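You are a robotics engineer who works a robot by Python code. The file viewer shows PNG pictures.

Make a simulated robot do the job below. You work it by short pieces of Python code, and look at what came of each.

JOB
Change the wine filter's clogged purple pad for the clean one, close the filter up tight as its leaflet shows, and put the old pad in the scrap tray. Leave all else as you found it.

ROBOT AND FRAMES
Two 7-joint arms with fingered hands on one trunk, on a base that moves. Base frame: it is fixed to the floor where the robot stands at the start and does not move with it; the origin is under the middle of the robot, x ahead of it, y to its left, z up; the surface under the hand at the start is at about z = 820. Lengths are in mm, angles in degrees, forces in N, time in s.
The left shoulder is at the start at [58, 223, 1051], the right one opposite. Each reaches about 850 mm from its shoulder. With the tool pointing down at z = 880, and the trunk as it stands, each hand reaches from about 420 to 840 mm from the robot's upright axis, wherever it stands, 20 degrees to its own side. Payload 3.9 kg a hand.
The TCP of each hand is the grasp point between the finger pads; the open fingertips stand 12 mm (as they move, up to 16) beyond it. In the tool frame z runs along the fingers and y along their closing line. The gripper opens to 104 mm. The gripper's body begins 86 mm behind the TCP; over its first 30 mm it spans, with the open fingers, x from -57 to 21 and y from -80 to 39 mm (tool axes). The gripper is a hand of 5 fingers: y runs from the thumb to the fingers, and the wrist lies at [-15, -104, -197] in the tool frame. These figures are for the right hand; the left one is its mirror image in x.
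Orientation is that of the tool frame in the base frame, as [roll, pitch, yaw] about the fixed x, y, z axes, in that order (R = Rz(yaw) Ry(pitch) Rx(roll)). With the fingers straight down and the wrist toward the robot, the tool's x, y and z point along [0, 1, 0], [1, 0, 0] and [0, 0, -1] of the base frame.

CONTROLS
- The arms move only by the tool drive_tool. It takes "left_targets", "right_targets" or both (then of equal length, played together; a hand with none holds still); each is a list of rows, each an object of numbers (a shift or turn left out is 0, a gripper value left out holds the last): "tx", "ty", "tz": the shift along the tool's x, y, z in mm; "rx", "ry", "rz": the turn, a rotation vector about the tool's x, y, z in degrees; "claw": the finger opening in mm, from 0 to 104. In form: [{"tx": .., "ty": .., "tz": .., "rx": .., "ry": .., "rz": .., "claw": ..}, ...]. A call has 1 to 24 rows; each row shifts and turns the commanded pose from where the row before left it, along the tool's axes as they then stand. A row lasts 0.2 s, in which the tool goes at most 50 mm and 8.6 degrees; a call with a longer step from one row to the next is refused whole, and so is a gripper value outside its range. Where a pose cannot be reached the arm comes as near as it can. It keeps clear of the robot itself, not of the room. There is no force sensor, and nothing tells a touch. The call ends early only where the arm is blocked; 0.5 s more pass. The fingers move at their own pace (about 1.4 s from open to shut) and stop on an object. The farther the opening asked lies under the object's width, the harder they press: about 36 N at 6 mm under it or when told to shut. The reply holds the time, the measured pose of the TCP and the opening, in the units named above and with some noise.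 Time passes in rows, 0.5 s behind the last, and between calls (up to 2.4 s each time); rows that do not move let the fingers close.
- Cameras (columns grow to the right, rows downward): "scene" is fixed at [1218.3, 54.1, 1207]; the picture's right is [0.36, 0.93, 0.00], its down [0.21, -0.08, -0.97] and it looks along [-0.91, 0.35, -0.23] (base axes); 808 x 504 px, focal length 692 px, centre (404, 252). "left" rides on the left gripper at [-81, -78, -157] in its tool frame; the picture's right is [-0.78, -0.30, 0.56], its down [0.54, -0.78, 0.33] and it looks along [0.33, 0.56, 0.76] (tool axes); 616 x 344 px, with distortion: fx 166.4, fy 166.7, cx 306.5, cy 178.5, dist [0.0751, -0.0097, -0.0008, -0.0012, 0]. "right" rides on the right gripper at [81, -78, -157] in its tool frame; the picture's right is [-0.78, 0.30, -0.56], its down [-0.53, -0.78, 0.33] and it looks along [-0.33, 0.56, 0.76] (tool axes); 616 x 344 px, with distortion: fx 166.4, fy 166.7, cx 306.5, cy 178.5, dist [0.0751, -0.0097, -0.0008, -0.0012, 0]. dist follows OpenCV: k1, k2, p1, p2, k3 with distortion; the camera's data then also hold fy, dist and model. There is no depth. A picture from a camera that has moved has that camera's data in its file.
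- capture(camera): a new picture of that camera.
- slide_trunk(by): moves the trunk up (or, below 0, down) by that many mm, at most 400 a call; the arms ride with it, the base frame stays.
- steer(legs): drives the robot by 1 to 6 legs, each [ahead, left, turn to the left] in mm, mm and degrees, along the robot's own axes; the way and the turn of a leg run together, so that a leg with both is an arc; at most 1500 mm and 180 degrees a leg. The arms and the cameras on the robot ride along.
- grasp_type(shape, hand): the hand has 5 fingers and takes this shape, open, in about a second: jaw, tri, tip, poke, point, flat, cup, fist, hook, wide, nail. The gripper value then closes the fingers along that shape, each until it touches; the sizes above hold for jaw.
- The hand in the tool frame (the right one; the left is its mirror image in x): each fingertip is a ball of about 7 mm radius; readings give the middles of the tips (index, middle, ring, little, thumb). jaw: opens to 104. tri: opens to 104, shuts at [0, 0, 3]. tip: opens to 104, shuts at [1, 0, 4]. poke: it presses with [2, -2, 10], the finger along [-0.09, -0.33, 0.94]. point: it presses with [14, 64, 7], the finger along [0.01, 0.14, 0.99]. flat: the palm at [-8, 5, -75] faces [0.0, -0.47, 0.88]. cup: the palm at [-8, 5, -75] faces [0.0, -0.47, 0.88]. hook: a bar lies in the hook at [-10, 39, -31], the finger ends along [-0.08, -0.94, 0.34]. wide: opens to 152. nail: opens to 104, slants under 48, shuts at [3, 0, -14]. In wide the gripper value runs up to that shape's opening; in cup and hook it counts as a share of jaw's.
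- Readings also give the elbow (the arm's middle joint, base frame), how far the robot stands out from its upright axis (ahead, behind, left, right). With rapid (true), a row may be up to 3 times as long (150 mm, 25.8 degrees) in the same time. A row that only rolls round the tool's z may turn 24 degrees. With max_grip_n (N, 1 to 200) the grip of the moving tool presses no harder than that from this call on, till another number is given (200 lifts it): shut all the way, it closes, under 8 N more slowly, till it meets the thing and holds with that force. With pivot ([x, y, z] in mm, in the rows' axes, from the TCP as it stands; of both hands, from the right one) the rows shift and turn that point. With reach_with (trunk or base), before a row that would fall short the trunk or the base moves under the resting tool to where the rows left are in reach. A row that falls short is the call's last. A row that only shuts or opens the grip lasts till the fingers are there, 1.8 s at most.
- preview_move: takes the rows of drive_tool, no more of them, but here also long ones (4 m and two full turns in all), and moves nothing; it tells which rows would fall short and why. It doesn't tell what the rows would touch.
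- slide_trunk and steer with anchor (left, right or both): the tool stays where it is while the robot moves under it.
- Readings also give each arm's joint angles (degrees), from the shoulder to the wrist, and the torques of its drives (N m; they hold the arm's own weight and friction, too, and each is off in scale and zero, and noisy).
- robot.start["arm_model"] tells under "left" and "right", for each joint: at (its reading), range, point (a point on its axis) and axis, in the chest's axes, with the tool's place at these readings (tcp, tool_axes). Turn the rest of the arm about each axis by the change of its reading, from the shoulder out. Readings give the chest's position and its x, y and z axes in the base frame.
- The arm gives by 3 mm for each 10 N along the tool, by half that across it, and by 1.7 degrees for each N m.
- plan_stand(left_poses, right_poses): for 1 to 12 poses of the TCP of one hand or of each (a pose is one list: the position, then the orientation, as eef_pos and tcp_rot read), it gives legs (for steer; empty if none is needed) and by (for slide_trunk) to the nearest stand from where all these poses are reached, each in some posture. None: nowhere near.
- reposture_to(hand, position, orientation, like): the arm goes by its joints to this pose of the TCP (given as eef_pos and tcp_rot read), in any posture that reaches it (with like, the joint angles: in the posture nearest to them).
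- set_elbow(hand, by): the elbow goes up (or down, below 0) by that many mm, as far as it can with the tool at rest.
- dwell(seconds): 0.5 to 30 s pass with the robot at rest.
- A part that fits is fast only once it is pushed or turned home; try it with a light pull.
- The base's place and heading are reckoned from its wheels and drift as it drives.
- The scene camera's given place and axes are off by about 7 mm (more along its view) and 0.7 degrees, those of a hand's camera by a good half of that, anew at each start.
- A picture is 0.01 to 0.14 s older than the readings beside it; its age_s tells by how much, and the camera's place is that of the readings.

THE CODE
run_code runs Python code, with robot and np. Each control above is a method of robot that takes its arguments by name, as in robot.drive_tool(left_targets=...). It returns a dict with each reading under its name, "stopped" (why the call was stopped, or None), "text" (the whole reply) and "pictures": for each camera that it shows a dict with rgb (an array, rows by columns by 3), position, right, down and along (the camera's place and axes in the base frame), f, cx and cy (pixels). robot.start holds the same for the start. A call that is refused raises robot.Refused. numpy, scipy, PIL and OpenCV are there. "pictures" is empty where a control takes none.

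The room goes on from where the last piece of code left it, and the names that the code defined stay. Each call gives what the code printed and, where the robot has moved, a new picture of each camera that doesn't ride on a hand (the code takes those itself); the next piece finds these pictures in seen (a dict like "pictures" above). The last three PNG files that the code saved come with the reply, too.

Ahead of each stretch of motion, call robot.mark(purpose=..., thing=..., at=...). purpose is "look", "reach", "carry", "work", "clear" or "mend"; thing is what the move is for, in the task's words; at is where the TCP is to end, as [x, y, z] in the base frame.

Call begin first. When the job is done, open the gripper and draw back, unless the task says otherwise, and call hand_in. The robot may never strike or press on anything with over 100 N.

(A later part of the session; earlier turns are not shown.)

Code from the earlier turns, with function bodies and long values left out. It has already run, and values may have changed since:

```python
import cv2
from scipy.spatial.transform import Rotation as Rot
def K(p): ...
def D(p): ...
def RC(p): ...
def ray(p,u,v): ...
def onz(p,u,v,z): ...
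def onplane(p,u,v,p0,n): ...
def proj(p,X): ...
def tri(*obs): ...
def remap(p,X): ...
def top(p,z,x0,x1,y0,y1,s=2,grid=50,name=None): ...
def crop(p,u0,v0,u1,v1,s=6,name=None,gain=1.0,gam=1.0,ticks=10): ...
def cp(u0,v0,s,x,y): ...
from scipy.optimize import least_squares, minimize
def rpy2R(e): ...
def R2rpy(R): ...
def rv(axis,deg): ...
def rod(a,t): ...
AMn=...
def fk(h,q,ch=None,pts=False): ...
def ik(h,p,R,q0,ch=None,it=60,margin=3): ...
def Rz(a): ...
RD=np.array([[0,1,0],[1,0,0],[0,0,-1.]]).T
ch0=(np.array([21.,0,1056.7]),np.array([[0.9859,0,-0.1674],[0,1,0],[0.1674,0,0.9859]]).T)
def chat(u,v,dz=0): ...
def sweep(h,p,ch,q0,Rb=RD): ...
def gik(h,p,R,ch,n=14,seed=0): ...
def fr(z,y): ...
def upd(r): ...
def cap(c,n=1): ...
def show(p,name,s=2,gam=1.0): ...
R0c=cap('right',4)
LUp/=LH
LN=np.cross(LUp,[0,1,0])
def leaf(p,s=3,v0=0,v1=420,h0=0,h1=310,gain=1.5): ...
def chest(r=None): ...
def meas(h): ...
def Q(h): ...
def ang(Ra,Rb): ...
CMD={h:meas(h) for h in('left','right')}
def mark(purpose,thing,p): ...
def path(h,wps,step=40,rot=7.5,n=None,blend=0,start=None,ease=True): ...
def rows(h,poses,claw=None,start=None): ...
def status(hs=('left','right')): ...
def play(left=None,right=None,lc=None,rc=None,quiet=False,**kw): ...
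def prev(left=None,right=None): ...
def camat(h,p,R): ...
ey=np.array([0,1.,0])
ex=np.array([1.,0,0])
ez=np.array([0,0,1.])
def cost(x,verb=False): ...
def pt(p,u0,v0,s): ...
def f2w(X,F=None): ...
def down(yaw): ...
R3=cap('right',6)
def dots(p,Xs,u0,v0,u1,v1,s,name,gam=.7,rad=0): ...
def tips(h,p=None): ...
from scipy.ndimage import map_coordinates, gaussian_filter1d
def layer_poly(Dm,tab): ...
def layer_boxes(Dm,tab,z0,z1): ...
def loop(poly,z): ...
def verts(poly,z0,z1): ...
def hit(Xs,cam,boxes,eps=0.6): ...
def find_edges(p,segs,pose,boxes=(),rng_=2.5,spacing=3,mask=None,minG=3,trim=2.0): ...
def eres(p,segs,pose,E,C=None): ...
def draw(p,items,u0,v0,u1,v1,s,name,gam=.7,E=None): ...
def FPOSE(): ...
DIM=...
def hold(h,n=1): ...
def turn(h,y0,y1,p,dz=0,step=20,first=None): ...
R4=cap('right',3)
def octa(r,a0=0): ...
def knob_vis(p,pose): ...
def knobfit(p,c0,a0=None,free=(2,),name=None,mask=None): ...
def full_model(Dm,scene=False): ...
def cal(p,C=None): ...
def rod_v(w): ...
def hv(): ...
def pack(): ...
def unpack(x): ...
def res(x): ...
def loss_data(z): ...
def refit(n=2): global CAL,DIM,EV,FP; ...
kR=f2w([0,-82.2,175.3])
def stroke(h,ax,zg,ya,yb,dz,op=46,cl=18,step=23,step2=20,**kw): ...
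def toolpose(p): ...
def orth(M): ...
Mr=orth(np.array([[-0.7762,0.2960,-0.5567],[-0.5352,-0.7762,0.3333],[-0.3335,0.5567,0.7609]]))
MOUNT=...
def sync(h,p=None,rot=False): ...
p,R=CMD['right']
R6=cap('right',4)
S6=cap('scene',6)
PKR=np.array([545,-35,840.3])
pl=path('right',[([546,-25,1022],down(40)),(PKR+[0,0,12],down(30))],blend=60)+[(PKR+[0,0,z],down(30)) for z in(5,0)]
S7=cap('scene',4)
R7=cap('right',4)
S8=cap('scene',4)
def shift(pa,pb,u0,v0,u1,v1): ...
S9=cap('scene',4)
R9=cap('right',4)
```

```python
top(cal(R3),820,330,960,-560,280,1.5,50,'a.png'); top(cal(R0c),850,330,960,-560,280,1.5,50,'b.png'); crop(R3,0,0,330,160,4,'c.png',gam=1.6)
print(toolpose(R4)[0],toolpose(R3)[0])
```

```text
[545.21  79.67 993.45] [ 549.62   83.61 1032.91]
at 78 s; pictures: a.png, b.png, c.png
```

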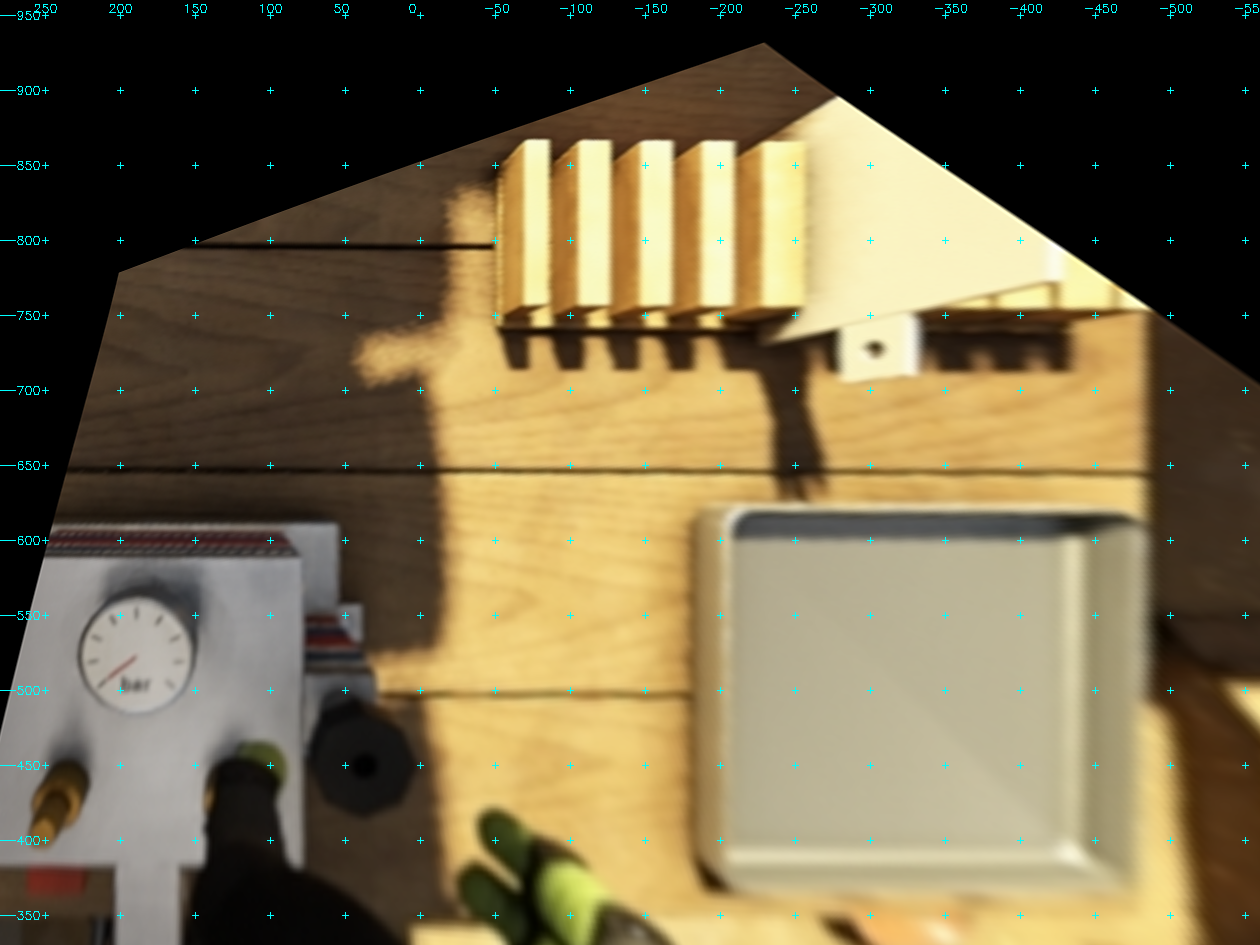

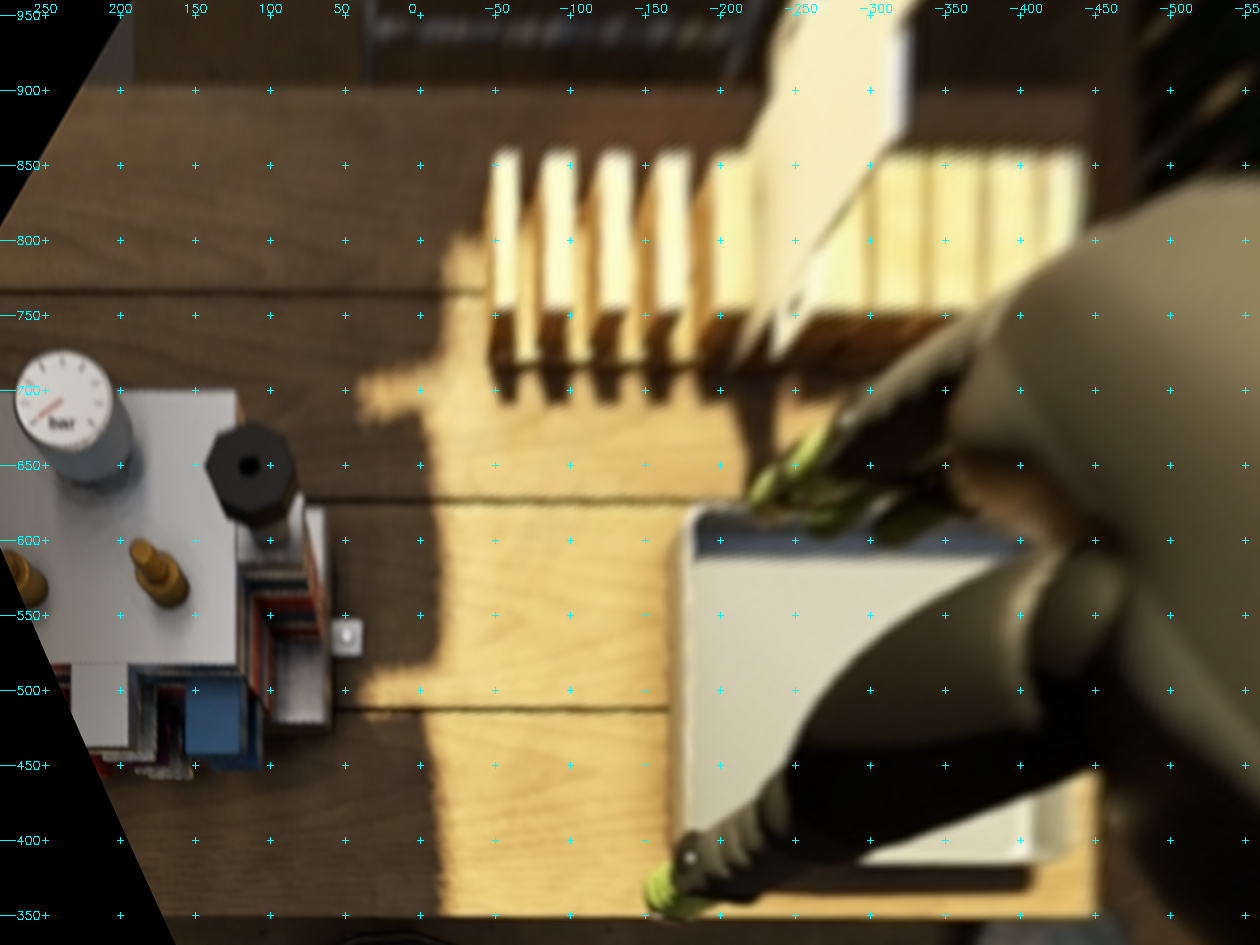

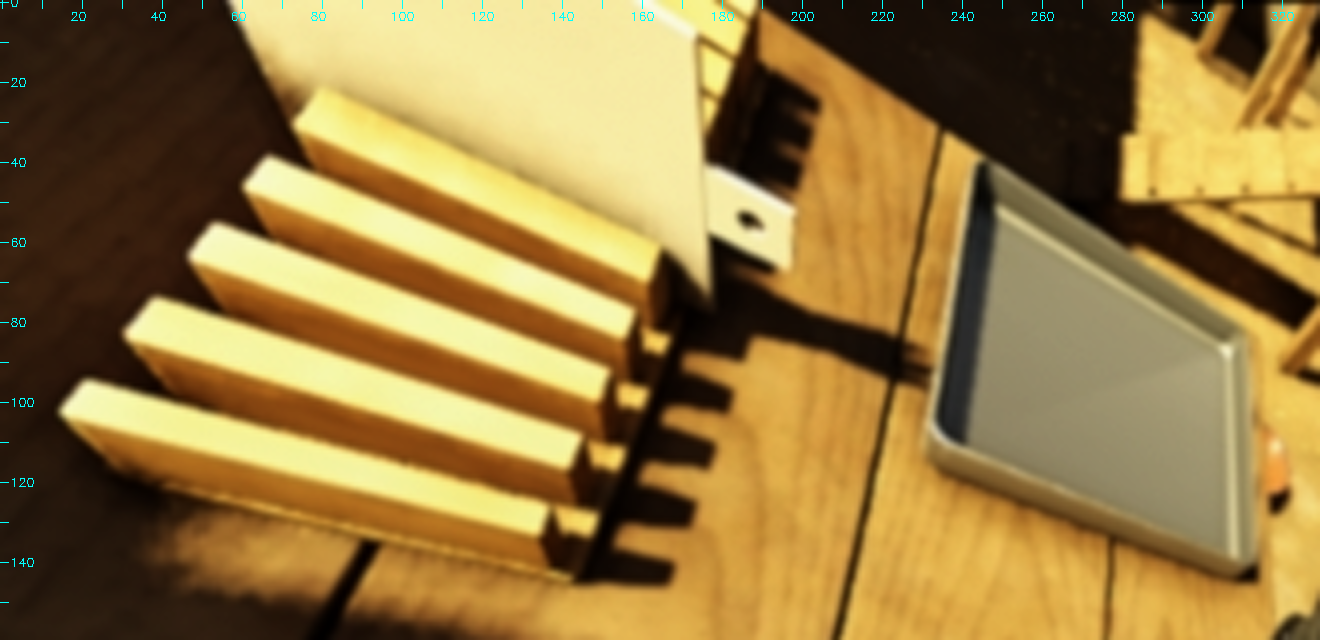

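```python
def seg_s(a,b,r,n=None):
    a=np.array(a,float);b=np.array(b,float); n=n or max(2,int(np.linalg.norm(a-b)/10)); return np.c_[np.linspace(a,b,n),np.full(n,r)]
def hand_s(h,op=32):
    y=op/2+7
    S_=[seg_s((x,25,-72),(x,-45,-120),15) for x in(-43,-25,-8,7)]+[seg_s((-15,-52,-127),(-15,-104,-197),35),seg_s((-15,-104,-197),(-15,-104,-197),43),
      seg_s((0,-45,-95),(0,-y-17,-30),13),seg_s((0,-y-15,-25),(0,-y,3),8),seg_s((81,-85,-168),(81,-85,-168),25),seg_s((81,-85,-175),(0,-80,-165),10)]
    for x in(9,-9): S_+=[seg_s((x,28,-68),(x,y+25,-32),9),seg_s((x,y+25,-32),(x,y+15,-8),8),seg_s((x,y+15,-8),(x,y,3),7)]
    for x in(-26,-42): S_+=[seg_s((x,28,-68),(x,22,-28),9),seg_s((x,22,-28),(x,-5,-35),9)]
    S_=np.concatenate(S_)
    if h=='left': S_[:,0]*=-1
    return S_
def arm_s(h,q,ch=None,op=32):
    p,R,J,A=fk(h,q,ch,True); H=hand_s(h,op).copy(); H[:,:3]=H[:,:3]@R.T+p
    return np.concatenate([H,seg_s(J[1],J[3],55),seg_s(J[3],J[5],43)]),len(H)
def dbox(S_,lo,hi): return (np.linalg.norm(np.maximum(np.maximum(np.array(lo)-S_[:,:3],S_[:,:3]-np.array(hi)),0),axis=1)-S_[:,3]).min()
LBc=np.array([374.,338,821]); LM=np.array([LUp,ey,LN])
def dleaf(S_):
    X=np.c_[(S_[:,:3]-LBc)@LM.T,S_[:,3]]; return min(dbox(X,[0,0,-4],[302,425,0]),dbox(S_,[470,400,820],[560,410,960]),dbox(S_,[374,338,820],[570,760,823]))
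ENV=dict(rodR=([541,75,860],[551,85,984]),rodL=([541,239,860],[551,249,984]),stack=([440,63,820],[616,261,905]),rack=([743,-432,820],[852,-48,856]),tray=([378,-445,820],[622,-180,850]))
def clear(S_,skip=()):
    d={k:dbox(S_,*b) for k,b in ENV.items() if k not in skip}; d['leaf']=dleaf(S_); return d
def earpose(h,c,yaw=0,tilt=10,yo=86):
    s=1 if h=='left' else -1; Rr=Rz(yaw+1e-9)
    return np.array(c,float)+Rr@[0,s*yo,0],Rr@rv(ex,-s*tilt+1e-9)@RD
def swivel(h,p,R,ch,n=16):
    return [q for m,q in gik(h,p,R,ch,n) if m>3.5]
print(earpose('left',[0,0,0])[1][:,2])
chn=chest()
for c,yaw in [((546,162,915),0),((735,120,833),0),((740,140,833),0),((735,120,833),10),((660,-70,833),0),((655,-75,833),15),((600,-75,833),30)]:
    print(c,yaw)
    for h in('left','right'):
        p,R=earpose(h,c,yaw); out=[]
        for q in swivel(h,p,R,chn):
            d=clear(arm_s(h,q,chn)[0],skip=('stack','rodR','rodL') if c[2]>900 else ()); k=min(d,key=d.get); out.append((round(d[k]),k,fk(h,q,chn,True)[2][3].round().tolist(),int(q[5])))
        out.sort(key=lambda t:t[2][2]); print('  ',h,out[::max(1,len(out)//4)])
```

```text
[ 0.   -0.17 -0.98]
(546, 162, 915) 0
   left [(12, 'leaf', [339.0, 506.0, 913.0], 104), (12, 'leaf', [340.0, 551.0, 976.0], 93), (12, 'leaf', [339.0, 554.0, 983.0], 92), (12, 'leaf', [334.0, 576.0, 1058.0], 79), (12, 'leaf', [313.0, 558.0, 1190.0], 54)]
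   right [(19, 'tray', [347.0, -190.0, 917.0], 104), (66, 'tray', [351.0, -227.0, 968.0], 96), (81, 'tray', [351.0, -235.0, 984.0], 93), (107, 'tray', [350.0, -245.0, 1010.0], -89), (196, 'leaf', [339.0, -258.0, 1119.0], -70)]
(735, 120, 833) 0
   left [(-31, 'rodL', [351.0, 270.0, 910.0], -78), (-42, 'leaf', [387.0, 426.0, 967.0], -68), (-43, 'leaf', [388.0, 429.0, 973.0], 67), (-43, 'leaf', [395.0, 445.0, 1026.0], 57)]
   right [(19, 'stack', [352.0, 24.0, 912.0], -79), (26, 'rack', [375.0, -165.0, 962.0], -68), (26, 'rack', [376.0, -171.0, 971.0], -66), (26, 'rack', [376.0, -172.0, 973.0], 66), (26, 'rack', [382.0, -188.0, 1038.0], 53), (26, 'rack', [384.0, -176.0, 1095.0], 41)]
(740, 140, 833) 0
   left [(-18, 'rodL', [353.0, 273.0, 914.0], -77), (-43, 'leaf', [379.0, 409.0, 935.0], -73), (-43, 'leaf', [386.0, 438.0, 971.0], 67), (-43, 'leaf', [387.0, 442.0, 978.0], 65), (-43, 'leaf', [394.0, 443.0, 1097.0], 42)]
   right [(45, 'rack', [369.0, -84.0, 912.0], 77), (45, 'rack', [375.0, -121.0, 934.0], -73), (45, 'rack', [381.0, -150.0, 968.0], 67), (45, 'rack', [382.0, -154.0, 977.0], 65), (45, 'rack', [390.0, -158.0, 1095.0], 41)]
(735, 120, 833) 10
   left [(-41, 'leaf', [372.0, 389.0, 916.0], 80), (-42, 'leaf', [383.0, 425.0, 955.0], -75), (-43, 'leaf', [387.0, 434.0, 972.0], 73), (-43, 'leaf', [394.0, 449.0, 1028.0], 64)]
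   right [(27, 'rack', [368.0, 13.0, 939.0], -77), (27, 'rack', [381.0, -141.0, 960.0], 66), (27, 'rack', [383.0, -156.0, 980.0], -62), (27, 'rack', [387.0, -171.0, 1032.0], 51)]
(660, -70, 833) 0
   left [(-13, 'rodR', [353.0, 264.0, 919.0], -81), (-10, 'rodR', [372.0, 292.0, 942.0], 78), (-6, 'rodR', [391.0, 317.0, 984.0], -73), (-4, 'rodR', [395.0, 321.0, 999.0], 70), (-3, 'rodR', [397.0, 313.0, 1097.0], -52)]
   right [(10, 'tray', [292.0, -245.0, 881.0], 83), (10, 'tray', [365.0, 11.0, 930.0], -91), (10, 'tray', [279.0, -312.0, 962.0], 65), (10, 'tray', [282.0, -327.0, 1073.0], 43), (10, 'tray', [301.0, -282.0, 1171.0], -21)]
(655, -75, 833) 15
   left [(-7, 'stack', [381.0, 292.0, 967.0], 86), (-7, 'stack', [385.0, 296.0, 978.0], 85), (-7, 'stack', [386.0, 297.0, 982.0], -85), (-7, 'stack', [394.0, 304.0, 1012.0], 81), (-7, 'stack', [395.0, 305.0, 1021.0], 79), (-7, 'stack', [388.0, 287.0, 1113.0], -62), (-7, 'stack', [370.0, 259.0, 1152.0], 51)]
   right [(0, 'tray', [331.0, -172.0, 878.0], 91), (8, 'rack', [377.0, -35.0, 936.0], -95), (8, 'rack', [299.0, -290.0, 956.0], -67), (8, 'rack', [298.0, -298.0, 973.0], -63), (8, 'rack', [296.0, -311.0, 1015.0], -54), (8, 'rack', [393.0, -1.0, 1024.0], -85), (8, 'rack', [395.0, -3.0, 1064.0], -78)]
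(600, -75, 833) 30
   left [(-11, 'stack', [368.0, 273.0, 946.0], 106), (-11, 'stack', [378.0, 280.0, 967.0], -104), (-11, 'stack', [392.0, 288.0, 1024.0], 97), (-12, 'stack', [393.0, 288.0, 1038.0], 95), (-11, 'stack', [393.0, 288.0, 1042.0], 94), (-12, 'stack', [378.0, 267.0, 1130.0], -77)]
   right [(1, 'tray', [371.0, -49.0, 919.0], -107), (1, 'tray', [288.0, -299.0, 951.0], -72), (1, 'tray', [286.0, -306.0, 965.0], -68), (1, 'tray', [284.0, -320.0, 1005.0], -60), (1, 'tray', [394.0, -3.0, 1025.0], -96), (1, 'tray', [396.0, -7.0, 1075.0], -87)]
at 78 s; pictures: none, as the robot has not moved
```

```python
def hand_s(h,op=32):
    y=op/2+7
    S_=[seg_s((x,22,-74),(x,-45,-120),14) for x in(-43,-25,-8,7)]+[seg_s((-15,-52,-127),(-15,-104,-197),35),seg_s((-15,-104,-197),(-15,-104,-197),43),
      seg_s((0,-45,-95),(0,-y-17,-30),13),seg_s((0,-y-15,-25),(0,-y,3),8),seg_s((81,-85,-168),(81,-85,-168),25),seg_s((81,-85,-175),(0,-80,-165),10)]
    for x in(9,-9): S_+=[seg_s((x,28,-68),(x,y+25,-32),9),seg_s((x,y+25,-32),(x,y+15,-8),8),seg_s((x,y+15,-8),(x,y,3),7)]
    for x,z in((-26,-33),(-42,-43)): S_+=[seg_s((x,28,-68),(x,22,z),9),seg_s((x,22,z),(x,-5,z-7),9)]
    S_=np.concatenate(S_)
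    if h=='left': S_[:,0]*=-1
    return S_
HS={h:hand_s(h,50) for h in('left','right')}
def hs_at(h,p,R,H=None):
    H=(HS[h] if H is None else H).copy(); H[:,:3]=H[:,:3]@R.T+p; return H
bp=np.array([(*q,0,0) for q in layer_poly(DIM,'c')+[(-106,66),(-106,-66)]],float); bp=np.concatenate([np.linspace(bp[i],bp[i+1],6) for i in range(len(bp)-1)])
best=[]
for cu in range(420,760,20):
  for cv in range(-110,-20,8):
    for yaw in range(-30,46,15):
        c=np.array([cu,cv,833.]); B=bp.copy(); B[:,:3]=B[:,:3]@Rz(yaw+1e-9).T+c
        d={h:clear(hs_at(h,*earpose(h,c,yaw,8))) for h in HS}; d['b']=clear(B)
        m=min((v,h,k) for h in d for k,v in d[h].items()); best.append((round(m[0],1),cu,cv,yaw,m[1],m[2]))
best.sort(reverse=True); print(*best[:25],sep='\n'); print(*[b for b in best if b[3]==0][:6],sep='\n')
```

```text
(np.float64(20.4), 420, -38, 45, 'b', 'tray')
(np.float64(18.7), 420, -30, 45, 'b', 'stack')
(np.float64(13.4), 660, -54, -15, 'left', 'stack')
(np.float64(12.4), 420, -46, 45, 'b', 'tray')
(np.float64(11.6), 440, -46, 45, 'left', 'stack')
(np.float64(11.5), 420, -54, 30, 'left', 'stack')
(np.float64(11.1), 660, -62, -15, 'right', 'tray')
(np.float64(10.7), 420, -22, 45, 'b', 'stack')
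(np.float64(9.3), 660, -70, -15, 'b', 'rack')
(np.float64(9.3), 660, -78, -15, 'b', 'rack')
(np.float64(9.0), 660, -46, -15, 'left', 'stack')
(np.float64(8.1), 440, -38, 45, 'b', 'stack')
(np.float64(7.0), 660, -38, -15, 'left', 'stack')
(np.float64(7.0), 420, -62, 30, 'right', 'tray')
(np.float64(6.8), 640, -54, -30, 'b', 'stack')
(np.float64(6.4), 660, -54, -30, 'b', 'rack')
(np.float64(6.1), 420, -46, 30, 'left', 'stack')
(np.float64(5.3), 420, -62, 15, 'left', 'stack')
(np.float64(4.6), 660, -62, -30, 'right', 'tray')
(np.float64(4.6), 640, -62, -30, 'right', 'tray')
(np.float64(4.4), 660, -78, 0, 'right', 'tray')
(np.float64(4.4), 640, -62, -15, 'left', 'rodR')
(np.float64(4.4), 440, -54, 45, 'b', 'tray')
(np.float64(4.4), 420, -54, 45, 'b', 'tray')
(np.float64(4.3), 640, -70, -15, 'left', 'rodR')
(np.float64(4.4), 660, -78, 0, 'right', 'tray')
(np.float64(0.6), 660, -70, 0, 'left', 'rodR')
(np.float64(0.0), 680, -22, 0, 'b', 'rack')
(np.float64(0.0), 680, -30, 0, 'b', 'rack')
(np.float64(0.0), 680, -38, 0, 'b', 'rack')
(np.float64(0.0), 680, -46, 0, 'b', 'rack')
at 78 s; pictures: none, as the robot has not moved
```

```python
def chat(u,v,dz=0,hd=0):
    Rr=Rz(hd+1e-9); return (np.array([u,v,0])+Rr@[21-0.25*dz*0,0,1057+dz],Rr@ch0[1])
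def elbow_circle(h,p,R,ch,phis):
    S_=ch[0]+ch[1]@AMn[h]['pt'][1]; W=p+R@[-15 if h=='right' else 15,-104,-197]; d=np.linalg.norm(W-S_); l1,l2=328,303
    if d>l1+l2-8: return None
    a_=(l1**2-l2**2+d*d)/(2*d); r_=np.sqrt(l1**2-a_**2); n=(W-S_)/d; o=np.cross(ez,n)*(1 if h=='left' else -1); o/=np.linalg.norm(o); up=np.cross(n,o)*(1 if h=='left' else -1)
    return S_,W,[S_+n*a_+r_*(np.cos(np.radians(f))*o+np.sin(np.radians(f))*up) for f in phis]
phis=[0,20,40,60]
for c in [(738,120,833)]:
  for hd in (0,15):
   for dz in (0,120):
    for u in (60,110):
      for v in (-40,20,80,150):
        ch=chat(u,v,dz,hd); o=[]
        for cc in (c,(546,162,915)):
          p,R=earpose('left',cc,0,8); e=elbow_circle('left',p,R,ch,phis)
          if e is None: o.append(None); continue
          o.append([round(min(dleaf(seg_s(E,e[1],43)),dleaf(seg_s(e[0],E,55)),dbox(seg_s(E,e[1],43),*ENV['rodL']))) for E in e[2]])
        e=elbow_circle('right',*earpose('right',c,0,8),ch,phis)
        print(hd,dz,u,v,o,'R ok' if e else 'R far')
print({h:clear(hs_at(h,*earpose(h,(738,120,833),0,8))) for h in HS})
```

```text
0 0 60 -40 [[-29, -17, 0, 24], [57, 57, 57, 57]] R ok
0 0 60 20 [[-42, -34, -16, 12], [57, 57, 57, 57]] R ok
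0 0 60 80 [[-43, -43, -29, 1], [56, 57, 57, 57]] R ok
0 0 60 150 [[-43, -43, -36, -11], [52, 57, 57, 57]] R ok
0 0 110 -40 [[-42, -33, -10, 22], [57, 57, 57, 57]] R ok
0 0 110 20 [[-42, -43, -21, 13], [57, 57, 57, 57]] R ok
0 0 110 80 [[-43, -42, -22, 7], [54, 57, 57, 57]] R ok
0 0 110 150 [[-43, -42, -17, 0], [48, 55, 57, 57]] R ok
0 120 60 -40 [[-15, -9, 8, 33], [57, 57, 57, 57]] R ok
0 120 60 20 [[-33, -26, -2, 25], [57, 57, 57, 57]] R ok
0 120 60 80 [[-43, -36, -9, 17], [57, 57, 57, 57]] R ok
0 120 60 150 [[-43, -34, -13, 9], [55, 57, 57, 57]] R ok
0 120 110 -40 [[-33, -25, 5, 35], [57, 57, 57, 57]] R ok
0 120 110 20 [[-43, -30, 2, 31], [57, 57, 57, 57]] R ok
0 120 110 80 [[-43, -23, 3, 28], [56, 57, 57, 57]] R ok
0 120 110 150 [[-43, -17, 5, 24], [51, 55, 57, 57]] R ok
15 0 60 -40 [[-2, 5, 17, 29], [57, 57, 57, 57]] R ok
15 0 60 20 [[-20, -12, 2, 19], [57, 57, 57, 57]] R ok
15 0 60 80 [[-34, -26, -11, 7], [57, 57, 57, 57]] R ok
15 0 60 150 [[-42, -36, -23, -6], [56, 57, 57, 57]] R ok
15 0 110 -40 [[-28, -17, 1, 23], [57, 57, 57, 57]] R ok
15 0 110 20 [[-41, -33, -15, 11], [57, 57, 57, 57]] R ok
15 0 110 80 [[-43, -43, -29, -1], [56, 57, 57, 57]] R ok
15 0 110 150 [[-43, -43, -39, -13], [52, 57, 57, 57]] R ok
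15 120 60 -40 [[13, 16, 24, 36], [57, 57, 57, 57]] R ok
15 120 60 20 [[-4, 1, 10, 25], [57, 57, 57, 57]] R ok
15 120 60 80 [[-17, -11, -1, 14], [57, 57, 57, 57]] R ok
15 120 60 150 [[-24, -20, -10, 3], [57, 57, 57, 57]] R ok
15 120 110 -40 [[-14, -8, 8, 31], [57, 57, 57, 57]] R ok
15 120 110 20 [[-31, -24, -3, 23], [57, 57, 57, 57]] R ok
15 120 110 80 [[-41, -36, -10, 15], [57, 57, 57, 57]] R ok
15 120 110 150 [[-41, -37, -16, 6], [55, 57, 57, 57]] R ok
{'left': {'rodR': np.float64(98.41512782903781), 'rodL': np.float64(50.019341628132736), 'stack': np.float64(52.00836339092402), 'rack': np.float64(237.67006807903417), 'tray': np.float64(342.5840824838651), 'leaf': np.float64(102.72882610952877)}, 'right': {'rodR': np.float64(80.58211185070432), 'rodL': np.float64(156.84539450142645), 'stack': np.float64(67.18474563668082), 'rack': np.float64(28.06368877461042), 'tray': np.float64(181.3595489092315), 'leaf': np.float64(258.49292938906007)}}
at 78 s; pictures: none, as the robot has not moved
```

```python
cands=[]
for cu in range(700,801,20):
  for cv in range(40,161,20):
    for yaw in (15,25,35,45):
        c=np.array([cu,cv,833.]); B=bp.copy(); B[:,:3]=B[:,:3]@Rz(yaw).T+c
        m=min([min(clear(hs_at(h,*earpose(h,c,yaw,8))).values()) for h in HS]+[min(clear(B).values())+8])
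        if m>20: cands.append((cu,cv,yaw,m))
print(len(cands)); resu=[]
for cu,cv,yaw,m in cands:
  for hd in (0,10,20):
   for dz in (0,80):
    for u in (20,60,100):
      for v in ((150,) if (u==20 and hd==0) else (50,100,150)):
        ch=chat(u,v,dz,hd); c=(cu,cv,833)
        eR=elbow_circle('right',*earpose('right',c,yaw,8),ch,[20]); eL=elbow_circle('left',*earpose('left',c,yaw,8),ch,[10,30,50])
        if eR is None or eL is None or np.linalg.norm(eR[0]-eR[1])>610: continue
        o=[round(min(dleaf(seg_s(E,eL[1],43)),dleaf(seg_s(eL[0],E,55)),dbox(seg_s(E,eL[1],43),*ENV['rodL']))) for E in eL[2]]
        resu.append((min(o[1],o[0]+10,m+10),cu,cv,yaw,round(m),'stand',u,v,hd,dz,o,round(np.linalg.norm(eR[0]-eR[1]))))
resu.sort(key=lambda t:-t[0]); print(*resu[:14],sep='\n'); print(); print(*[r_ for r_ in resu if r_[9]==0][:8],sep='\n'); print(); print(*[r_ for r_ in resu if r_[6]==20 and r_[7]==150][:5],sep='\n')
```

```text
45
(np.float64(44.377633635913824), 800, 100, 45, 34, 'stand', 100, 50, 20, 80, [41, 58, 72], 599)
(np.float64(44.377633635913824), 800, 100, 45, 34, 'stand', 100, 100, 20, 80, [39, 53, 66], 594)
(np.float64(44.377633635913824), 800, 100, 45, 34, 'stand', 100, 150, 20, 80, [41, 48, 56], 594)
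(43, 800, 120, 45, 47, 'stand', 100, 50, 20, 80, [33, 49, 62], 601)
(np.float64(42.494883450907835), 780, 100, 45, 32, 'stand', 60, 50, 20, 0, [36, 49, 62], 610)
(np.float64(42.494883450907835), 780, 100, 45, 32, 'stand', 60, 100, 20, 0, [36, 45, 55], 605)
(np.float64(42.494883450907835), 780, 100, 45, 32, 'stand', 100, 50, 20, 80, [40, 58, 73], 579)
(np.float64(42.494883450907835), 780, 100, 45, 32, 'stand', 100, 100, 20, 80, [38, 54, 68], 574)
(np.float64(42.494883450907835), 780, 100, 45, 32, 'stand', 100, 150, 20, 80, [37, 49, 61], 574)
(42, 780, 120, 45, 32, 'stand', 100, 50, 20, 80, [32, 48, 61], 582)
(np.float64(41.58833065558558), 780, 100, 35, 32, 'stand', 60, 50, 20, 80, [35, 45, 54], 590)
(41, 780, 100, 35, 32, 'stand', 60, 100, 20, 80, [34, 41, 48], 585)
(41, 800, 100, 35, 34, 'stand', 100, 50, 20, 80, [31, 46, 58], 570)
(41, 800, 120, 45, 47, 'stand', 100, 100, 20, 80, [31, 45, 57], 595)

(np.float64(42.494883450907835), 780, 100, 45, 32, 'stand', 60, 50, 20, 0, [36, 49, 62], 610)
(np.float64(42.494883450907835), 780, 100, 45, 32, 'stand', 60, 100, 20, 0, [36, 45, 55], 605)
(np.float64(36.5407298781698), 760, 100, 35, 27, 'stand', 20, 50, 20, 0, [34, 40, 46], 601)
(34, 780, 100, 45, 32, 'stand', 100, 50, 20, 0, [24, 45, 64], 570)
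(34, 780, 120, 45, 32, 'stand', 60, 100, 20, 0, [24, 34, 45], 607)
(34, 800, 100, 45, 34, 'stand', 100, 50, 20, 0, [24, 43, 62], 590)
(33, 800, 100, 35, 34, 'stand', 60, 50, 20, 0, [24, 33, 42], 601)
(32, 760, 100, 35, 27, 'stand', 60, 50, 20, 0, [22, 35, 48], 561)

(18, 760, 100, 25, 23, 'stand', 20, 150, 10, 0, [9, 18, 25], 603)
(16, 760, 120, 15, 33, 'stand', 20, 150, 10, 80, [10, 16, 23], 585)
(14, 760, 120, 25, 28, 'stand', 20, 150, 10, 0, [6, 14, 19], 603)
(5, 760, 120, 15, 33, 'stand', 20, 150, 10, 0, [-4, 5, 17], 576)
(4, 760, 140, 25, 28, 'stand', 20, 150, 10, 0, [-6, 5, 17], 604)
at 78 s; pictures: none, as the robot has not moved
```

```python
qA=np.array([110,33,-89,110,-116,85,-103.]); qB=np.array([118,33,-98,110,69,-79,80.])
def cont(h,q,poses,ch,start=None):
    for p,R in poses:
        q,e=ik(h,p,R,q,ch,40,margin=1)
        if e>1: return None
    return q
def reach(h,p,R,ch,q0):
    p0,R0=fk(h,q0,ch); return cont(h,q0,path(h,[(p,R)],start=(p0,R0),step=60,rot=12,ease=False),ch)
def yrange(h,p,ch,q0,y0):
    q=reach(h,np.array(p,float),down(y0),ch,q0)
    if q is None: return None
    out=[]
    for s in(-1,1):
        qq=q.copy();y=y0
        while abs(y)<200:
            q2=cont(h,qq,[(np.array(p,float),down(y+s*7.5))],ch)
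            if q2 is None or dleaf(arm_s(h,q2,ch,46)[0])<8: break
            qq=q2;y+=s*7.5
        out.append(y)
    return out
RACKR=fr([0,-1,0],[1,0,0])
for st in [(20,150,0,0),(60,75,0,20),(60,75,70,20),(60,100,70,20),(40,60,70,15),(60,110,70,15),(80,110,70,25)]:
    ch=chat(*st); print(st); hd=st[3]
    print('  knobs: RR',yrange('right',[546,80,994],ch,qA,hd),'RL',yrange('right',[546,244,994],ch,qA,hd),'LL A',yrange('left',[546,244,994],ch,qA,hd),'LL B',yrange('left',[546,244,994],ch,qB,hd))
    f=lambda q:None if q is None else q.round().astype(int).tolist()
    for h,q0,n in(('left',qA,'A'),('left',qB,'B'),('right',qA,'A')):
        q1=reach(h,*earpose(h,(546,162,915),0,8),ch,q0); 
        q2=None if q1 is None else cont(h,q1,path(h,[earpose(h,(546,162,1005),0,8),earpose(h,(770,100,1005),35,8),earpose(h,(770,100,833),35,8)],start=fk(h,q1,ch)),ch)
        print('  ',h,n,f(q1),f(q2),None if q2 is None else {k:round(v) for k,v in clear(arm_s(h,q2,ch)[0]).items() if v<60})
    print('   pad',f(reach('right',np.array([460,162,905.]),down(-90),ch,qA)),f(reach('right',np.array([460,162,1000.]),down(-90),ch,qA)),'rack',f(reach('right',np.array([797,-227,980.]),RACKR,ch,qA)),f(reach('right',np.array([797,-227,1040.]),RACKR,ch,qA)))
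```

```text
(20, 150, 0, 0)
  knobs: RR [-120.0, 52.5] RL [-60.0, 60.0] LL A [-45.0, 127.5] LL B [-165.0, 127.5]
   left A [106, 42, -87, 114, -116, 78, -102] [100, 3, -96, 55, -123, 77, -85] {'rodR': 52, 'rodL': 10, 'stack': 32, 'leaf': 6}
   left B [114, 41, -97, 114, 67, -71, 81] [104, 2, -105, 55, 65, -73, 98] {'rodR': 52, 'rodL': 18, 'stack': 32, 'leaf': 14}
   right A [106, 37, -87, 113, -117, 79, -99] None None
   pad [120, -6, -105, 82, -72, 114, -9] [137, -8, -111, 76, -58, 114, -19] rack [104, 8, -129, 32, -149, 71, -164] [110, 9, -127, 34, -148, 72, -169]
(60, 75, 0, 20)
  knobs: RR [-205.0, 72.5] RL [-92.5, 80.0] LL A [-40.0, 125.0] LL B [-137.5, 125.0]
   left A [105, 29, -86, 107, -113, 70, -115] [100, -13, -98, 48, -120, 70, -94] {'rodR': 51, 'rodL': 19, 'stack': 32, 'leaf': 45}
   left B [112, 29, -94, 107, 71, -64, 68] [104, -13, -105, 48, 68, -67, 88] {'rodR': 52, 'rodL': 25, 'stack': 32, 'leaf': 51}
   right A [109, 50, -88, 132, -117, 93, -78] None None
   pad [121, 6, -105, 93, -61, 113, 13] [139, 4, -112, 88, -48, 114, 2] rack [119, 40, -134, 80, -153, 100, -153] [125, 41, -133, 80, -152, 100, -160]
(60, 75, 70, 20)
  knobs: RR [-205.0, 65.0] RL [-115.0, 80.0] LL A [-40.0, 147.5] LL B [-160.0, 147.5]
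   left A [98, 29, -91, 108, -122, 65, -111] [92, -14, -99, 44, -126, 66, -92] {'rodR': 52, 'rodL': 29, 'stack': 32, 'leaf': 57}
   left B [106, 29, -100, 108, 61, -59, 73] [96, -15, -107, 44, 62, -63, 90] {'rodR': 52, 'rodL': 33, 'stack': 32}
   right A [101, 51, -94, 133, -129, 89, -74] None None
   pad [109, 7, -104, 94, -72, 113, 16] [125, 6, -106, 93, -58, 113, 10] rack [111, 38, -136, 76, -153, 99, -146] [118, 40, -134, 79, -153, 100, -152]
(60, 100, 70, 20)
  knobs: RR [-205.0, 65.0] RL [-205.0, 80.0] LL A [-40.0, 140.0] LL B [-160.0, 140.0]
   left A [98, 26, -91, 108, -123, 67, -108] [92, -19, -99, 39, -126, 66, -93] {'rodR': 52, 'rodL': 28, 'stack': 32, 'leaf': 56}
   left B [106, 25, -99, 108, 60, -61, 76] [95, -19, -107, 40, 62, -63, 89] {'rodR': 52, 'rodL': 33, 'stack': 32, 'leaf': 60}
   right A [101, 56, -94, 135, -130, 87, -76] None None
   pad [109, 11, -104, 99, -72, 112, 17] [126, 10, -106, 98, -58, 113, 12] rack [111, 42, -136, 77, -155, 97, -146] [118, 44, -134, 80, -155, 98, -153]
(40, 60, 70, 15)
  knobs: RR [-202.5, 67.5] RL [-75.0, 75.0] LL A [-37.5, 150.0] LL B [-157.5, 150.0]
   left A [98, 36, -91, 108, -121, 64, -113] [93, -7, -98, 46, -126, 65, -93] {'rodR': 52, 'rodL': 29, 'stack': 32, 'leaf': 58}
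   left B [106, 36, -100, 108, 61, -58, 71] [96, -8, -107, 46, 61, -62, 90] {'rodR': 52, 'rodL': 34, 'stack': 32}
   right A [101, 41, -94, 123, -129, 86, -78] None None
   pad [109, -2, -105, 82, -74, 114, 7] [125, -3, -108, 81, -60, 114, 1] rack [107, 25, -134, 61, -150, 93, -149] [113, 27, -133, 65, -149, 94, -154]
(60, 110, 70, 15)
  knobs: RR [-202.5, 67.5] RL [-127.5, 75.0] LL A [-45.0, 202.5] LL B [-195.0, 142.5]
   left A [99, 31, -91, 112, -124, 69, -104] [93, -11, -99, 48, -127, 69, -87] {'rodR': 52, 'rodL': 24, 'stack': 32, 'leaf': 36}
   left B [106, 30, -100, 112, 58, -63, 80] [97, -12, -107, 48, 60, -66, 96] {'rodR': 52, 'rodL': 30, 'stack': 32, 'leaf': 41}
   right A [100, 51, -94, 132, -129, 85, -79] None None
   pad [108, 7, -103, 97, -74, 113, 14] [125, 6, -105, 95, -60, 114, 8] rack [109, 34, -135, 71, -154, 94, -147] [116, 36, -133, 75, -154, 95, -153]
(80, 110, 70, 25)
  knobs: RR [-200.0, 70.0] RL [-200.0, 77.5] LL A [-42.5, 122.5] LL B [-162.5, 122.5]
   left A [99, 20, -91, 108, -123, 67, -107] None None
   left B [106, 19, -99, 108, 60, -61, 77] None None
   right A None None None
   pad [109, 18, -104, 109, -69, 111, 25] [126, 17, -106, 107, -55, 112, 20] rack [115, 54, -137, 88, -160, 102, -145] [123, 57, -136, 91, -160, 103, -154]
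at 78 s; pictures: none, as the robot has not moved
```

```python
f=lambda q:None if q is None else q.round().astype(int).tolist()
for st in [(60,100,70,20),(60,100,0,20),(70,60,70,15)]:
  ch=chat(*st); print(st)
  for c,yaw in(((770,100),35),((755,105),25),((745,110),18),((740,115),10)):
    o=[]
    for h,q0,n in(('left',qA,'A'),('left',qB,'B'),('right',qA,'A'),('right',qB,'B')):
        q1=reach(h,*earpose(h,(546,162,915),0,8),ch,q0)
        q2=None if q1 is None else cont(h,q1,path(h,[earpose(h,(546,162,985),0,8),earpose(h,(*c,985),yaw,8),earpose(h,(*c,833),yaw,8)],start=fk(h,q1,ch)),ch)
        print('  ',c,yaw,h,n,f(q2),None if q2 is None else (fk(h,q2,ch,True)[2][3].round(),{k:round(v) for k,v in clear(arm_s(h,q2,ch)[0]).items() if v<60}))
```

```text
(60, 100, 70, 20)
   (770, 100) 35 left A [92, -19, -98, 39, -127, 66, -93] (array([ 365.,  315., 1076.]), {'rodR': 52, 'rodL': 28, 'stack': 32, 'leaf': 56})
   (770, 100) 35 left B [95, -19, -106, 40, 61, -63, 89] (array([ 367.,  313., 1090.]), {'rodR': 52, 'rodL': 32, 'stack': 32, 'leaf': 59})
   (770, 100) 35 right A None None
   (770, 100) 35 right B [92, 44, -95, 57, 103, -42, -6] (array([ 498., -208., 1086.]), {'rack': 32})
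   (755, 105) 25 left A [92, -12, -97, 47, -126, 61, -101] (array([ 364.,  353., 1076.]), {'rodL': 15, 'stack': 31, 'leaf': 29})
   (755, 105) 25 left B [95, -13, -105, 47, 61, -58, 82] (array([ 367.,  350., 1093.]), {'rodL': 19, 'stack': 31, 'leaf': 32})
   (755, 105) 25 right A [89, 51, -90, 73, -100, 43, -157] (array([ 482., -242., 1079.]), {'rack': 27})
   (755, 105) 25 right B [96, 50, -102, 73, 85, -38, 24] (array([ 485., -239., 1102.]), {'rack': 27})
   (745, 110) 18 left A [92, -8, -96, 50, -125, 57, -108] (array([ 362.,  373., 1074.]), {'rodL': 10, 'stack': 32, 'leaf': 12})
   (745, 110) 18 left B [95, -9, -104, 50, 62, -54, 74] (array([ 365.,  370., 1092.]), {'rodL': 13, 'stack': 32, 'leaf': 15})
   (745, 110) 18 right A [90, 53, -92, 82, -112, 45, -138] (array([ 475., -255., 1084.]), {'rack': 26})
   (745, 110) 18 right B [98, 52, -105, 82, 72, -40, 45] (array([ 479., -251., 1109.]), {'rack': 26})
   (740, 115) 10 left A [91, -7, -94, 48, -121, 53, -121] (array([ 360.,  381., 1071.]), {'rodL': 10, 'stack': 38, 'leaf': -3})
   (740, 115) 10 left B [94, -7, -102, 48, 66, -49, 61] (array([ 363.,  380., 1088.]), {'rodL': 14, 'stack': 38, 'leaf': 0})
   (740, 115) 10 right A [91, 54, -94, 88, -122, 50, -120] (array([ 472., -260., 1086.]), {'rack': 27})
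   (740, 115) 10 right B [99, 53, -106, 88, 60, -45, 64] (array([ 477., -256., 1112.]), {'rack': 27})
(60, 100, 0, 20)
   (770, 100) 35 left A [100, -17, -97, 44, -121, 71, -94] (array([ 369.,  326., 1049.]), {'rodR': 51, 'rodL': 18, 'stack': 32, 'leaf': 44})
   (770, 100) 35 left B [103, -17, -104, 44, 67, -68, 87] (array([ 368.,  323., 1065.]), {'rodR': 52, 'rodL': 23, 'stack': 32, 'leaf': 49})
   (770, 100) 35 right A None None
   (770, 100) 35 right B [98, 46, -91, 60, 99, -50, -2] (array([ 496., -217., 1042.]), {'rack': 32})
   (755, 105) 25 left A [99, -11, -95, 51, -120, 66, -102] (array([ 367.,  362., 1048.]), {'rodL': 6, 'stack': 31, 'leaf': 18})
   (755, 105) 25 left B [103, -11, -103, 51, 67, -63, 80] (array([ 367.,  359., 1067.]), {'rodL': 12, 'stack': 31, 'leaf': 23})
   (755, 105) 25 right A [94, 52, -85, 75, -100, 52, -157] (array([ 481., -248., 1029.]), {'rack': 27})
   (755, 105) 25 right B [101, 52, -97, 75, 86, -48, 24] (array([ 482., -248., 1053.]), {'rack': 27})
   (745, 110) 18 left A [99, -7, -94, 54, -119, 63, -110] (array([ 364.,  381., 1045.]), {'rodL': 3, 'stack': 32, 'leaf': 3})
   (745, 110) 18 left B [103, -8, -102, 54, 68, -59, 72] (array([ 364.,  379., 1065.]), {'rodL': 7, 'stack': 32, 'leaf': 7})
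   (745, 110) 18 right A [95, 55, -87, 84, -109, 54, -141] (array([ 473., -261., 1034.]), {'rack': 26})
   (745, 110) 18 right B [103, 54, -99, 84, 76, -49, 41] (array([ 475., -260., 1059.]), {'rack': 26})
   (740, 115) 10 left A [98, -6, -92, 52, -116, 58, -122] (array([ 362.,  390., 1040.]), {'rodL': 4, 'stack': 38, 'leaf': -12})
   (740, 115) 10 left B [101, -6, -99, 52, 71, -55, 60] (array([ 363.,  389., 1058.]), {'rodL': 8, 'stack': 38, 'leaf': -8})
   (740, 115) 10 right A [96, 56, -89, 91, -117, 58, -125] (array([ 470., -266., 1037.]), {'rack': 27})
   (740, 115) 10 right B [104, 55, -101, 91, 67, -53, 58] (array([ 471., -264., 1063.]), {'rack': 27})
(70, 60, 70, 15)
   (770, 100) 35 left A [93, -1, -98, 59, -129, 70, -86] (array([ 391.,  346., 1081.]), {'rodR': 52, 'rodL': 23, 'stack': 32, 'leaf': 31})
   (770, 100) 35 left B [97, -2, -106, 59, 58, -66, 97] (array([ 394.,  342., 1104.]), {'rodR': 52, 'rodL': 31, 'stack': 32, 'leaf': 38})
   (770, 100) 35 right A None None
   (770, 100) 35 right B [91, 32, -93, 51, 98, -43, -2] (array([ 502., -219., 1078.]), {'rack': 32})
   (755, 105) 25 left A [93, 4, -97, 64, -129, 64, -95] (array([ 384.,  376., 1079.]), {'rodL': 14, 'stack': 31, 'leaf': 12})
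   (755, 105) 25 left B [97, 3, -106, 64, 57, -60, 88] (array([ 387.,  372., 1104.]), {'rodL': 20, 'stack': 31, 'leaf': 18})
   (755, 105) 25 right A [89, 38, -89, 68, -104, 45, -153] (array([ 490., -254., 1071.]), {'rack': 27})
   (755, 105) 25 right B [95, 38, -100, 68, 81, -40, 29] (array([ 494., -252., 1094.]), {'rack': 27})
   (745, 110) 18 left A [92, 7, -96, 66, -128, 60, -103] (array([ 378.,  393., 1078.]), {'rodL': 10, 'stack': 32, 'leaf': -1})
   (745, 110) 18 left B [97, 6, -105, 66, 58, -55, 80] (array([ 382.,  389., 1102.]), {'rodL': 15, 'stack': 32, 'leaf': 4})
   (745, 110) 18 right A [90, 41, -91, 77, -115, 47, -134] (array([ 486., -267., 1075.]), {'rack': 26})
   (745, 110) 18 right B [96, 40, -102, 77, 69, -42, 49] (array([ 490., -264., 1101.]), {'rack': 26})
   (740, 115) 10 left A [92, 9, -95, 64, -123, 54, -115] (array([ 375.,  402., 1074.]), {'rodL': 12, 'stack': 38, 'leaf': -15})
   (740, 115) 10 left B [96, 8, -103, 64, 62, -50, 68] (array([ 379.,  399., 1098.]), {'rodL': 16, 'stack': 38, 'leaf': -11})
   (740, 115) 10 right A [90, 42, -93, 84, -124, 52, -118] (array([ 484., -271., 1078.]), {'rack': 27})
   (740, 115) 10 right B [98, 41, -104, 84, 59, -48, 66] (array([ 489., -267., 1106.]), {'rack': 27})
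at 78 s; pictures: none, as the robot has not moved
```

```python
def yrange(h,p,ch,q0,y0,verb=False):
    q=reach(h,np.array(p,float),down(y0),ch,q0)
    if q is None: return None
    out=[]
    for s in(-1,1):
        qq=q.copy();y=y0
        while abs(y)<200:
            q2=cont(h,qq,[(np.array(p,float),down(y+s*7.5))],ch)
            if q2 is None or dleaf(arm_s(h,q2,ch,46)[0])<8 or np.abs(q2-qq).max()>25: break
            qq=q2;y+=s*7.5
        out.append((y,f(qq)))
    return out
RACKB=fr([0,1,0],[1,0,0])
for st in [(60,100,70,20),(80,80,140,20),(100,60,140,10),(100,100,140,20)]:
    ch=chat(*st); print(st); hd=st[3]
    print('  RR',yrange('right',[546,80,994],ch,qB,hd)); print('  RL',yrange('right',[546,244,994],ch,qB,hd)); print('  LL',yrange('left',[546,244,994],ch,qB,hd))
    for h in('left','right'):
        q1=reach(h,*earpose(h,(546,162,915),0,8),ch,qB); c=(765,100);yaw=35
        q2=None if q1 is None else cont(h,q1,path(h,[earpose(h,(546,162,985),0,8),earpose(h,(*c,985),yaw,8),earpose(h,(*c,833),yaw,8)],start=fk(h,q1,ch)),ch)
        print('  ',h,f(q1),f(q2),None if q2 is None else (fk(h,q2,ch,True)[2][3].round(),{k:round(v) for k,v in clear(arm_s(h,q2,ch)[0]).items() if v<60}))
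    for z in(905,1000):
        q=reach('right',np.array([460,162,z]),down(90),ch,qB); print('   pad',f(q),None if q is None else {k:round(v) for k,v in clear(arm_s('right',q,ch)[0]).items() if v<60})
    print('   rack',f(reach('right',np.array([797,-233,980.]),RACKB,ch,qB)),f(reach('right',np.array([797,-233,1040.]),RACKB,ch,qB)),'other way',f(reach('right',np.array([797,-227,980.]),RACKR,ch,qB)),'tray',f(reach('right',np.array([415,-310,835.]),down(90),ch,qB)),f(reach('right',np.array([500,-230,835.]),down(0),ch,qB)))
```

```text
(60, 100, 70, 20)
  RR [(-107.5, [145, 8, -146, 92, 139, -93, 171]), (200.0, [113, 32, -99, 82, 131, -114, -125])]
  RL [(-107.5, [130, -14, -139, 54, 145, -109, 171]), (200.0, [114, 1, -107, 47, 138, -114, -131])]
  LL [(-160.0, [116, -13, -122, 33, 153, -114, -136]), (140.0, [125, -22, -135, 42, 139, -114, 166])]
   left [106, 25, -99, 108, 60, -61, 76] [95, -18, -106, 42, 60, -64, 91] (array([ 367.,  320., 1092.]), {'rodR': 49, 'rodL': 32, 'stack': 29, 'leaf': 57})
   right [111, 55, -105, 135, 52, -82, 108] [93, 45, -96, 59, 102, -41, -4] (array([ 496., -213., 1088.]), {'rack': 32})
   pad [107, 51, -102, 127, 85, -45, 8] {'rodR': 50, 'rodL': 53, 'stack': -8}
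   pad [113, 51, -90, 125, 100, -57, 5] {}
   rack [60, 60, -38, 26, 160, -75, -10] [62, 67, -39, 36, 160, -69, -3] other way [115, 38, -145, 77, 32, -95, 39] tray [112, 125, -110, 106, 118, -82, -92] None
(80, 80, 140, 20)
  RR [(-92.5, [139, 4, -144, 99, 130, -83, 171]), (200.0, [104, 31, -97, 86, 125, -107, -122])]
  RL [(-100.0, [125, -17, -139, 58, 140, -101, 171]), (200.0, [100, 0, -90, 50, 120, -113, -124])]
  LL [(-205.0, [111, -10, -115, 51, 124, -114, -169]), (140.0, [124, -18, -139, 57, 140, -101, 171])]
   left [99, 29, -105, 111, 48, -56, 81] [88, -13, -108, 48, 52, -61, 97] (array([ 381.,  324., 1123.]), {'rodR': 49, 'rodL': 39, 'stack': 29, 'leaf': 56})
   right [101, 48, -111, 134, 39, -83, 118] [88, 43, -102, 60, 102, -31, -1] (array([ 517., -221., 1136.]), {'rack': 32})
   pad [102, 44, -111, 126, 67, -38, 20] {'rodR': 50, 'rodL': 53, 'stack': -8}
   pad [109, 47, -99, 128, 85, -48, 15] {}
   rack [47, 58, -29, 31, 161, -72, -16] [43, 64, -25, 44, 161, -65, -9] other way [107, 33, -146, 75, 34, -97, 47] tray [106, 123, -122, 108, 118, -66, -99] None
(100, 60, 140, 10)
  RR [(-102.5, [137, -11, -141, 85, 140, -87, 171]), (205.0, [102, 12, -93, 75, 122, -112, -127])]
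  RL [(-65.0, [109, -21, -103, 61, 89, -114, 152]), (190.0, [99, -20, -88, 29, 117, -114, -125])]
  LL [(-200.0, [108, 14, -103, 74, 119, -114, -149]), (130.0, [134, -4, -144, 83, 138, -89, 171])]
   left [100, 47, -107, 124, 43, -59, 85] [91, 8, -108, 72, 47, -68, 110] (array([ 433.,  369., 1136.]), {'rodR': 49, 'rodL': 37, 'stack': 29, 'leaf': 17})
   right [101, 31, -109, 127, 42, -82, 118] [87, 25, -98, 51, 98, -35, -1] (array([ 510., -221., 1119.]), {'rack': 32})
   pad [101, 27, -109, 118, 70, -37, 20] {'rodR': 50, 'rodL': 53, 'stack': -8}
   pad [107, 29, -97, 121, 86, -48, 14] {}
   rack [57, 50, -44, 36, 163, -65, -16] [57, 55, -42, 48, 160, -59, -8] other way [105, 16, -145, 68, 38, -96, 45] tray [103, 108, -123, 112, 119, -58, -94] [94, 92, -125, 137, 15, -53, 86]
(100, 100, 140, 20)
  RR [(-62.5, [113, 28, -105, 118, 90, -114, 169]), (200.0, [106, 35, -98, 93, 126, -105, -120])]
  RL [(-100.0, [132, -18, -144, 69, 148, -94, 171]), (200.0, [100, 6, -91, 62, 123, -109, -118])]
  LL [(-205.0, [110, -9, -109, 58, 122, -114, -161]), (140.0, [130, -22, -144, 62, 149, -96, 171])]
   left [99, 27, -105, 115, 46, -60, 86] [89, -13, -108, 54, 50, -65, 102] (array([ 401.,  346., 1125.]), {'rodR': 49, 'rodL': 36, 'stack': 29, 'leaf': 39})
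   right [101, 52, -113, 139, 37, -84, 119] [90, 48, -106, 68, 99, -29, 3] (array([ 528., -229., 1146.]), {'rack': 32})
   pad [102, 48, -113, 131, 62, -38, 24] {'rodR': 50, 'rodL': 53, 'stack': -8}
   pad [110, 50, -100, 134, 83, -48, 17] {}
   rack [39, 60, -21, 34, 160, -73, -16] [34, 66, -16, 47, 160, -66, -8] other way [108, 38, -146, 82, 31, -100, 49] tray [107, 127, -122, 106, 118, -70, -103] None
at 78 s; pictures: none, as the robot has not moved
```

```python
def sync(h,p,w=1.0,verb=True):
    x=toolpose(p)[0]
    if verb: print('sync',h,x-CMD[h][0],'cam-meas',x-meas(h)[0],'rot',ang(CMD[h][1],toolpose(p)[1]))
    CMD[h]=(CMD[h][0]+w*(x-CMD[h][0]),CMD[h][1])
sync('right',R9,.7)
rodR=f2w([0,-82.2,161]); rodL=f2w([0,82.2,161]); print(rodR)
gS=np.array([rodR[0],rodR[1],968.8])
pl=path('right',[([545,-15,1008],down(20)),(gS+[0,0,36],down(10)),(gS,down(10))],blend=22,step=35)
mark('reach','right sleeve',gS)
r=play(right=pl,rc=38)
Rx=cap('right',3); Sx=cap('scene',3); print(toolpose(Rx)[0]); crop(Sx,290,250,400,350,8,'a.png',gam=.6); crop(Rx,250,160,350,260,8,'b.png',gam=.6)
```

```text
sync right [0.39 1.15 0.27] cam-meas [0.78 2.29 0.54] rot [-0.14 -0.03 -0.04]
[545.82  79.67 983.07]
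right at [543.26  76.38 968.1 ] err [-2.56 -3.29 -0.7 ] rot err [ 0.08  0.12 -0.2 ] grip 36.5 q [ 128.   34. -104.  109. -101.   69. -111.] tq [11.04, -1.48, 8.89, -3.18, -0.72, -0.32, 0.14]
[543.42  78.79 968.48]
at 80 s; pictures: scene, a.png, b.png
```

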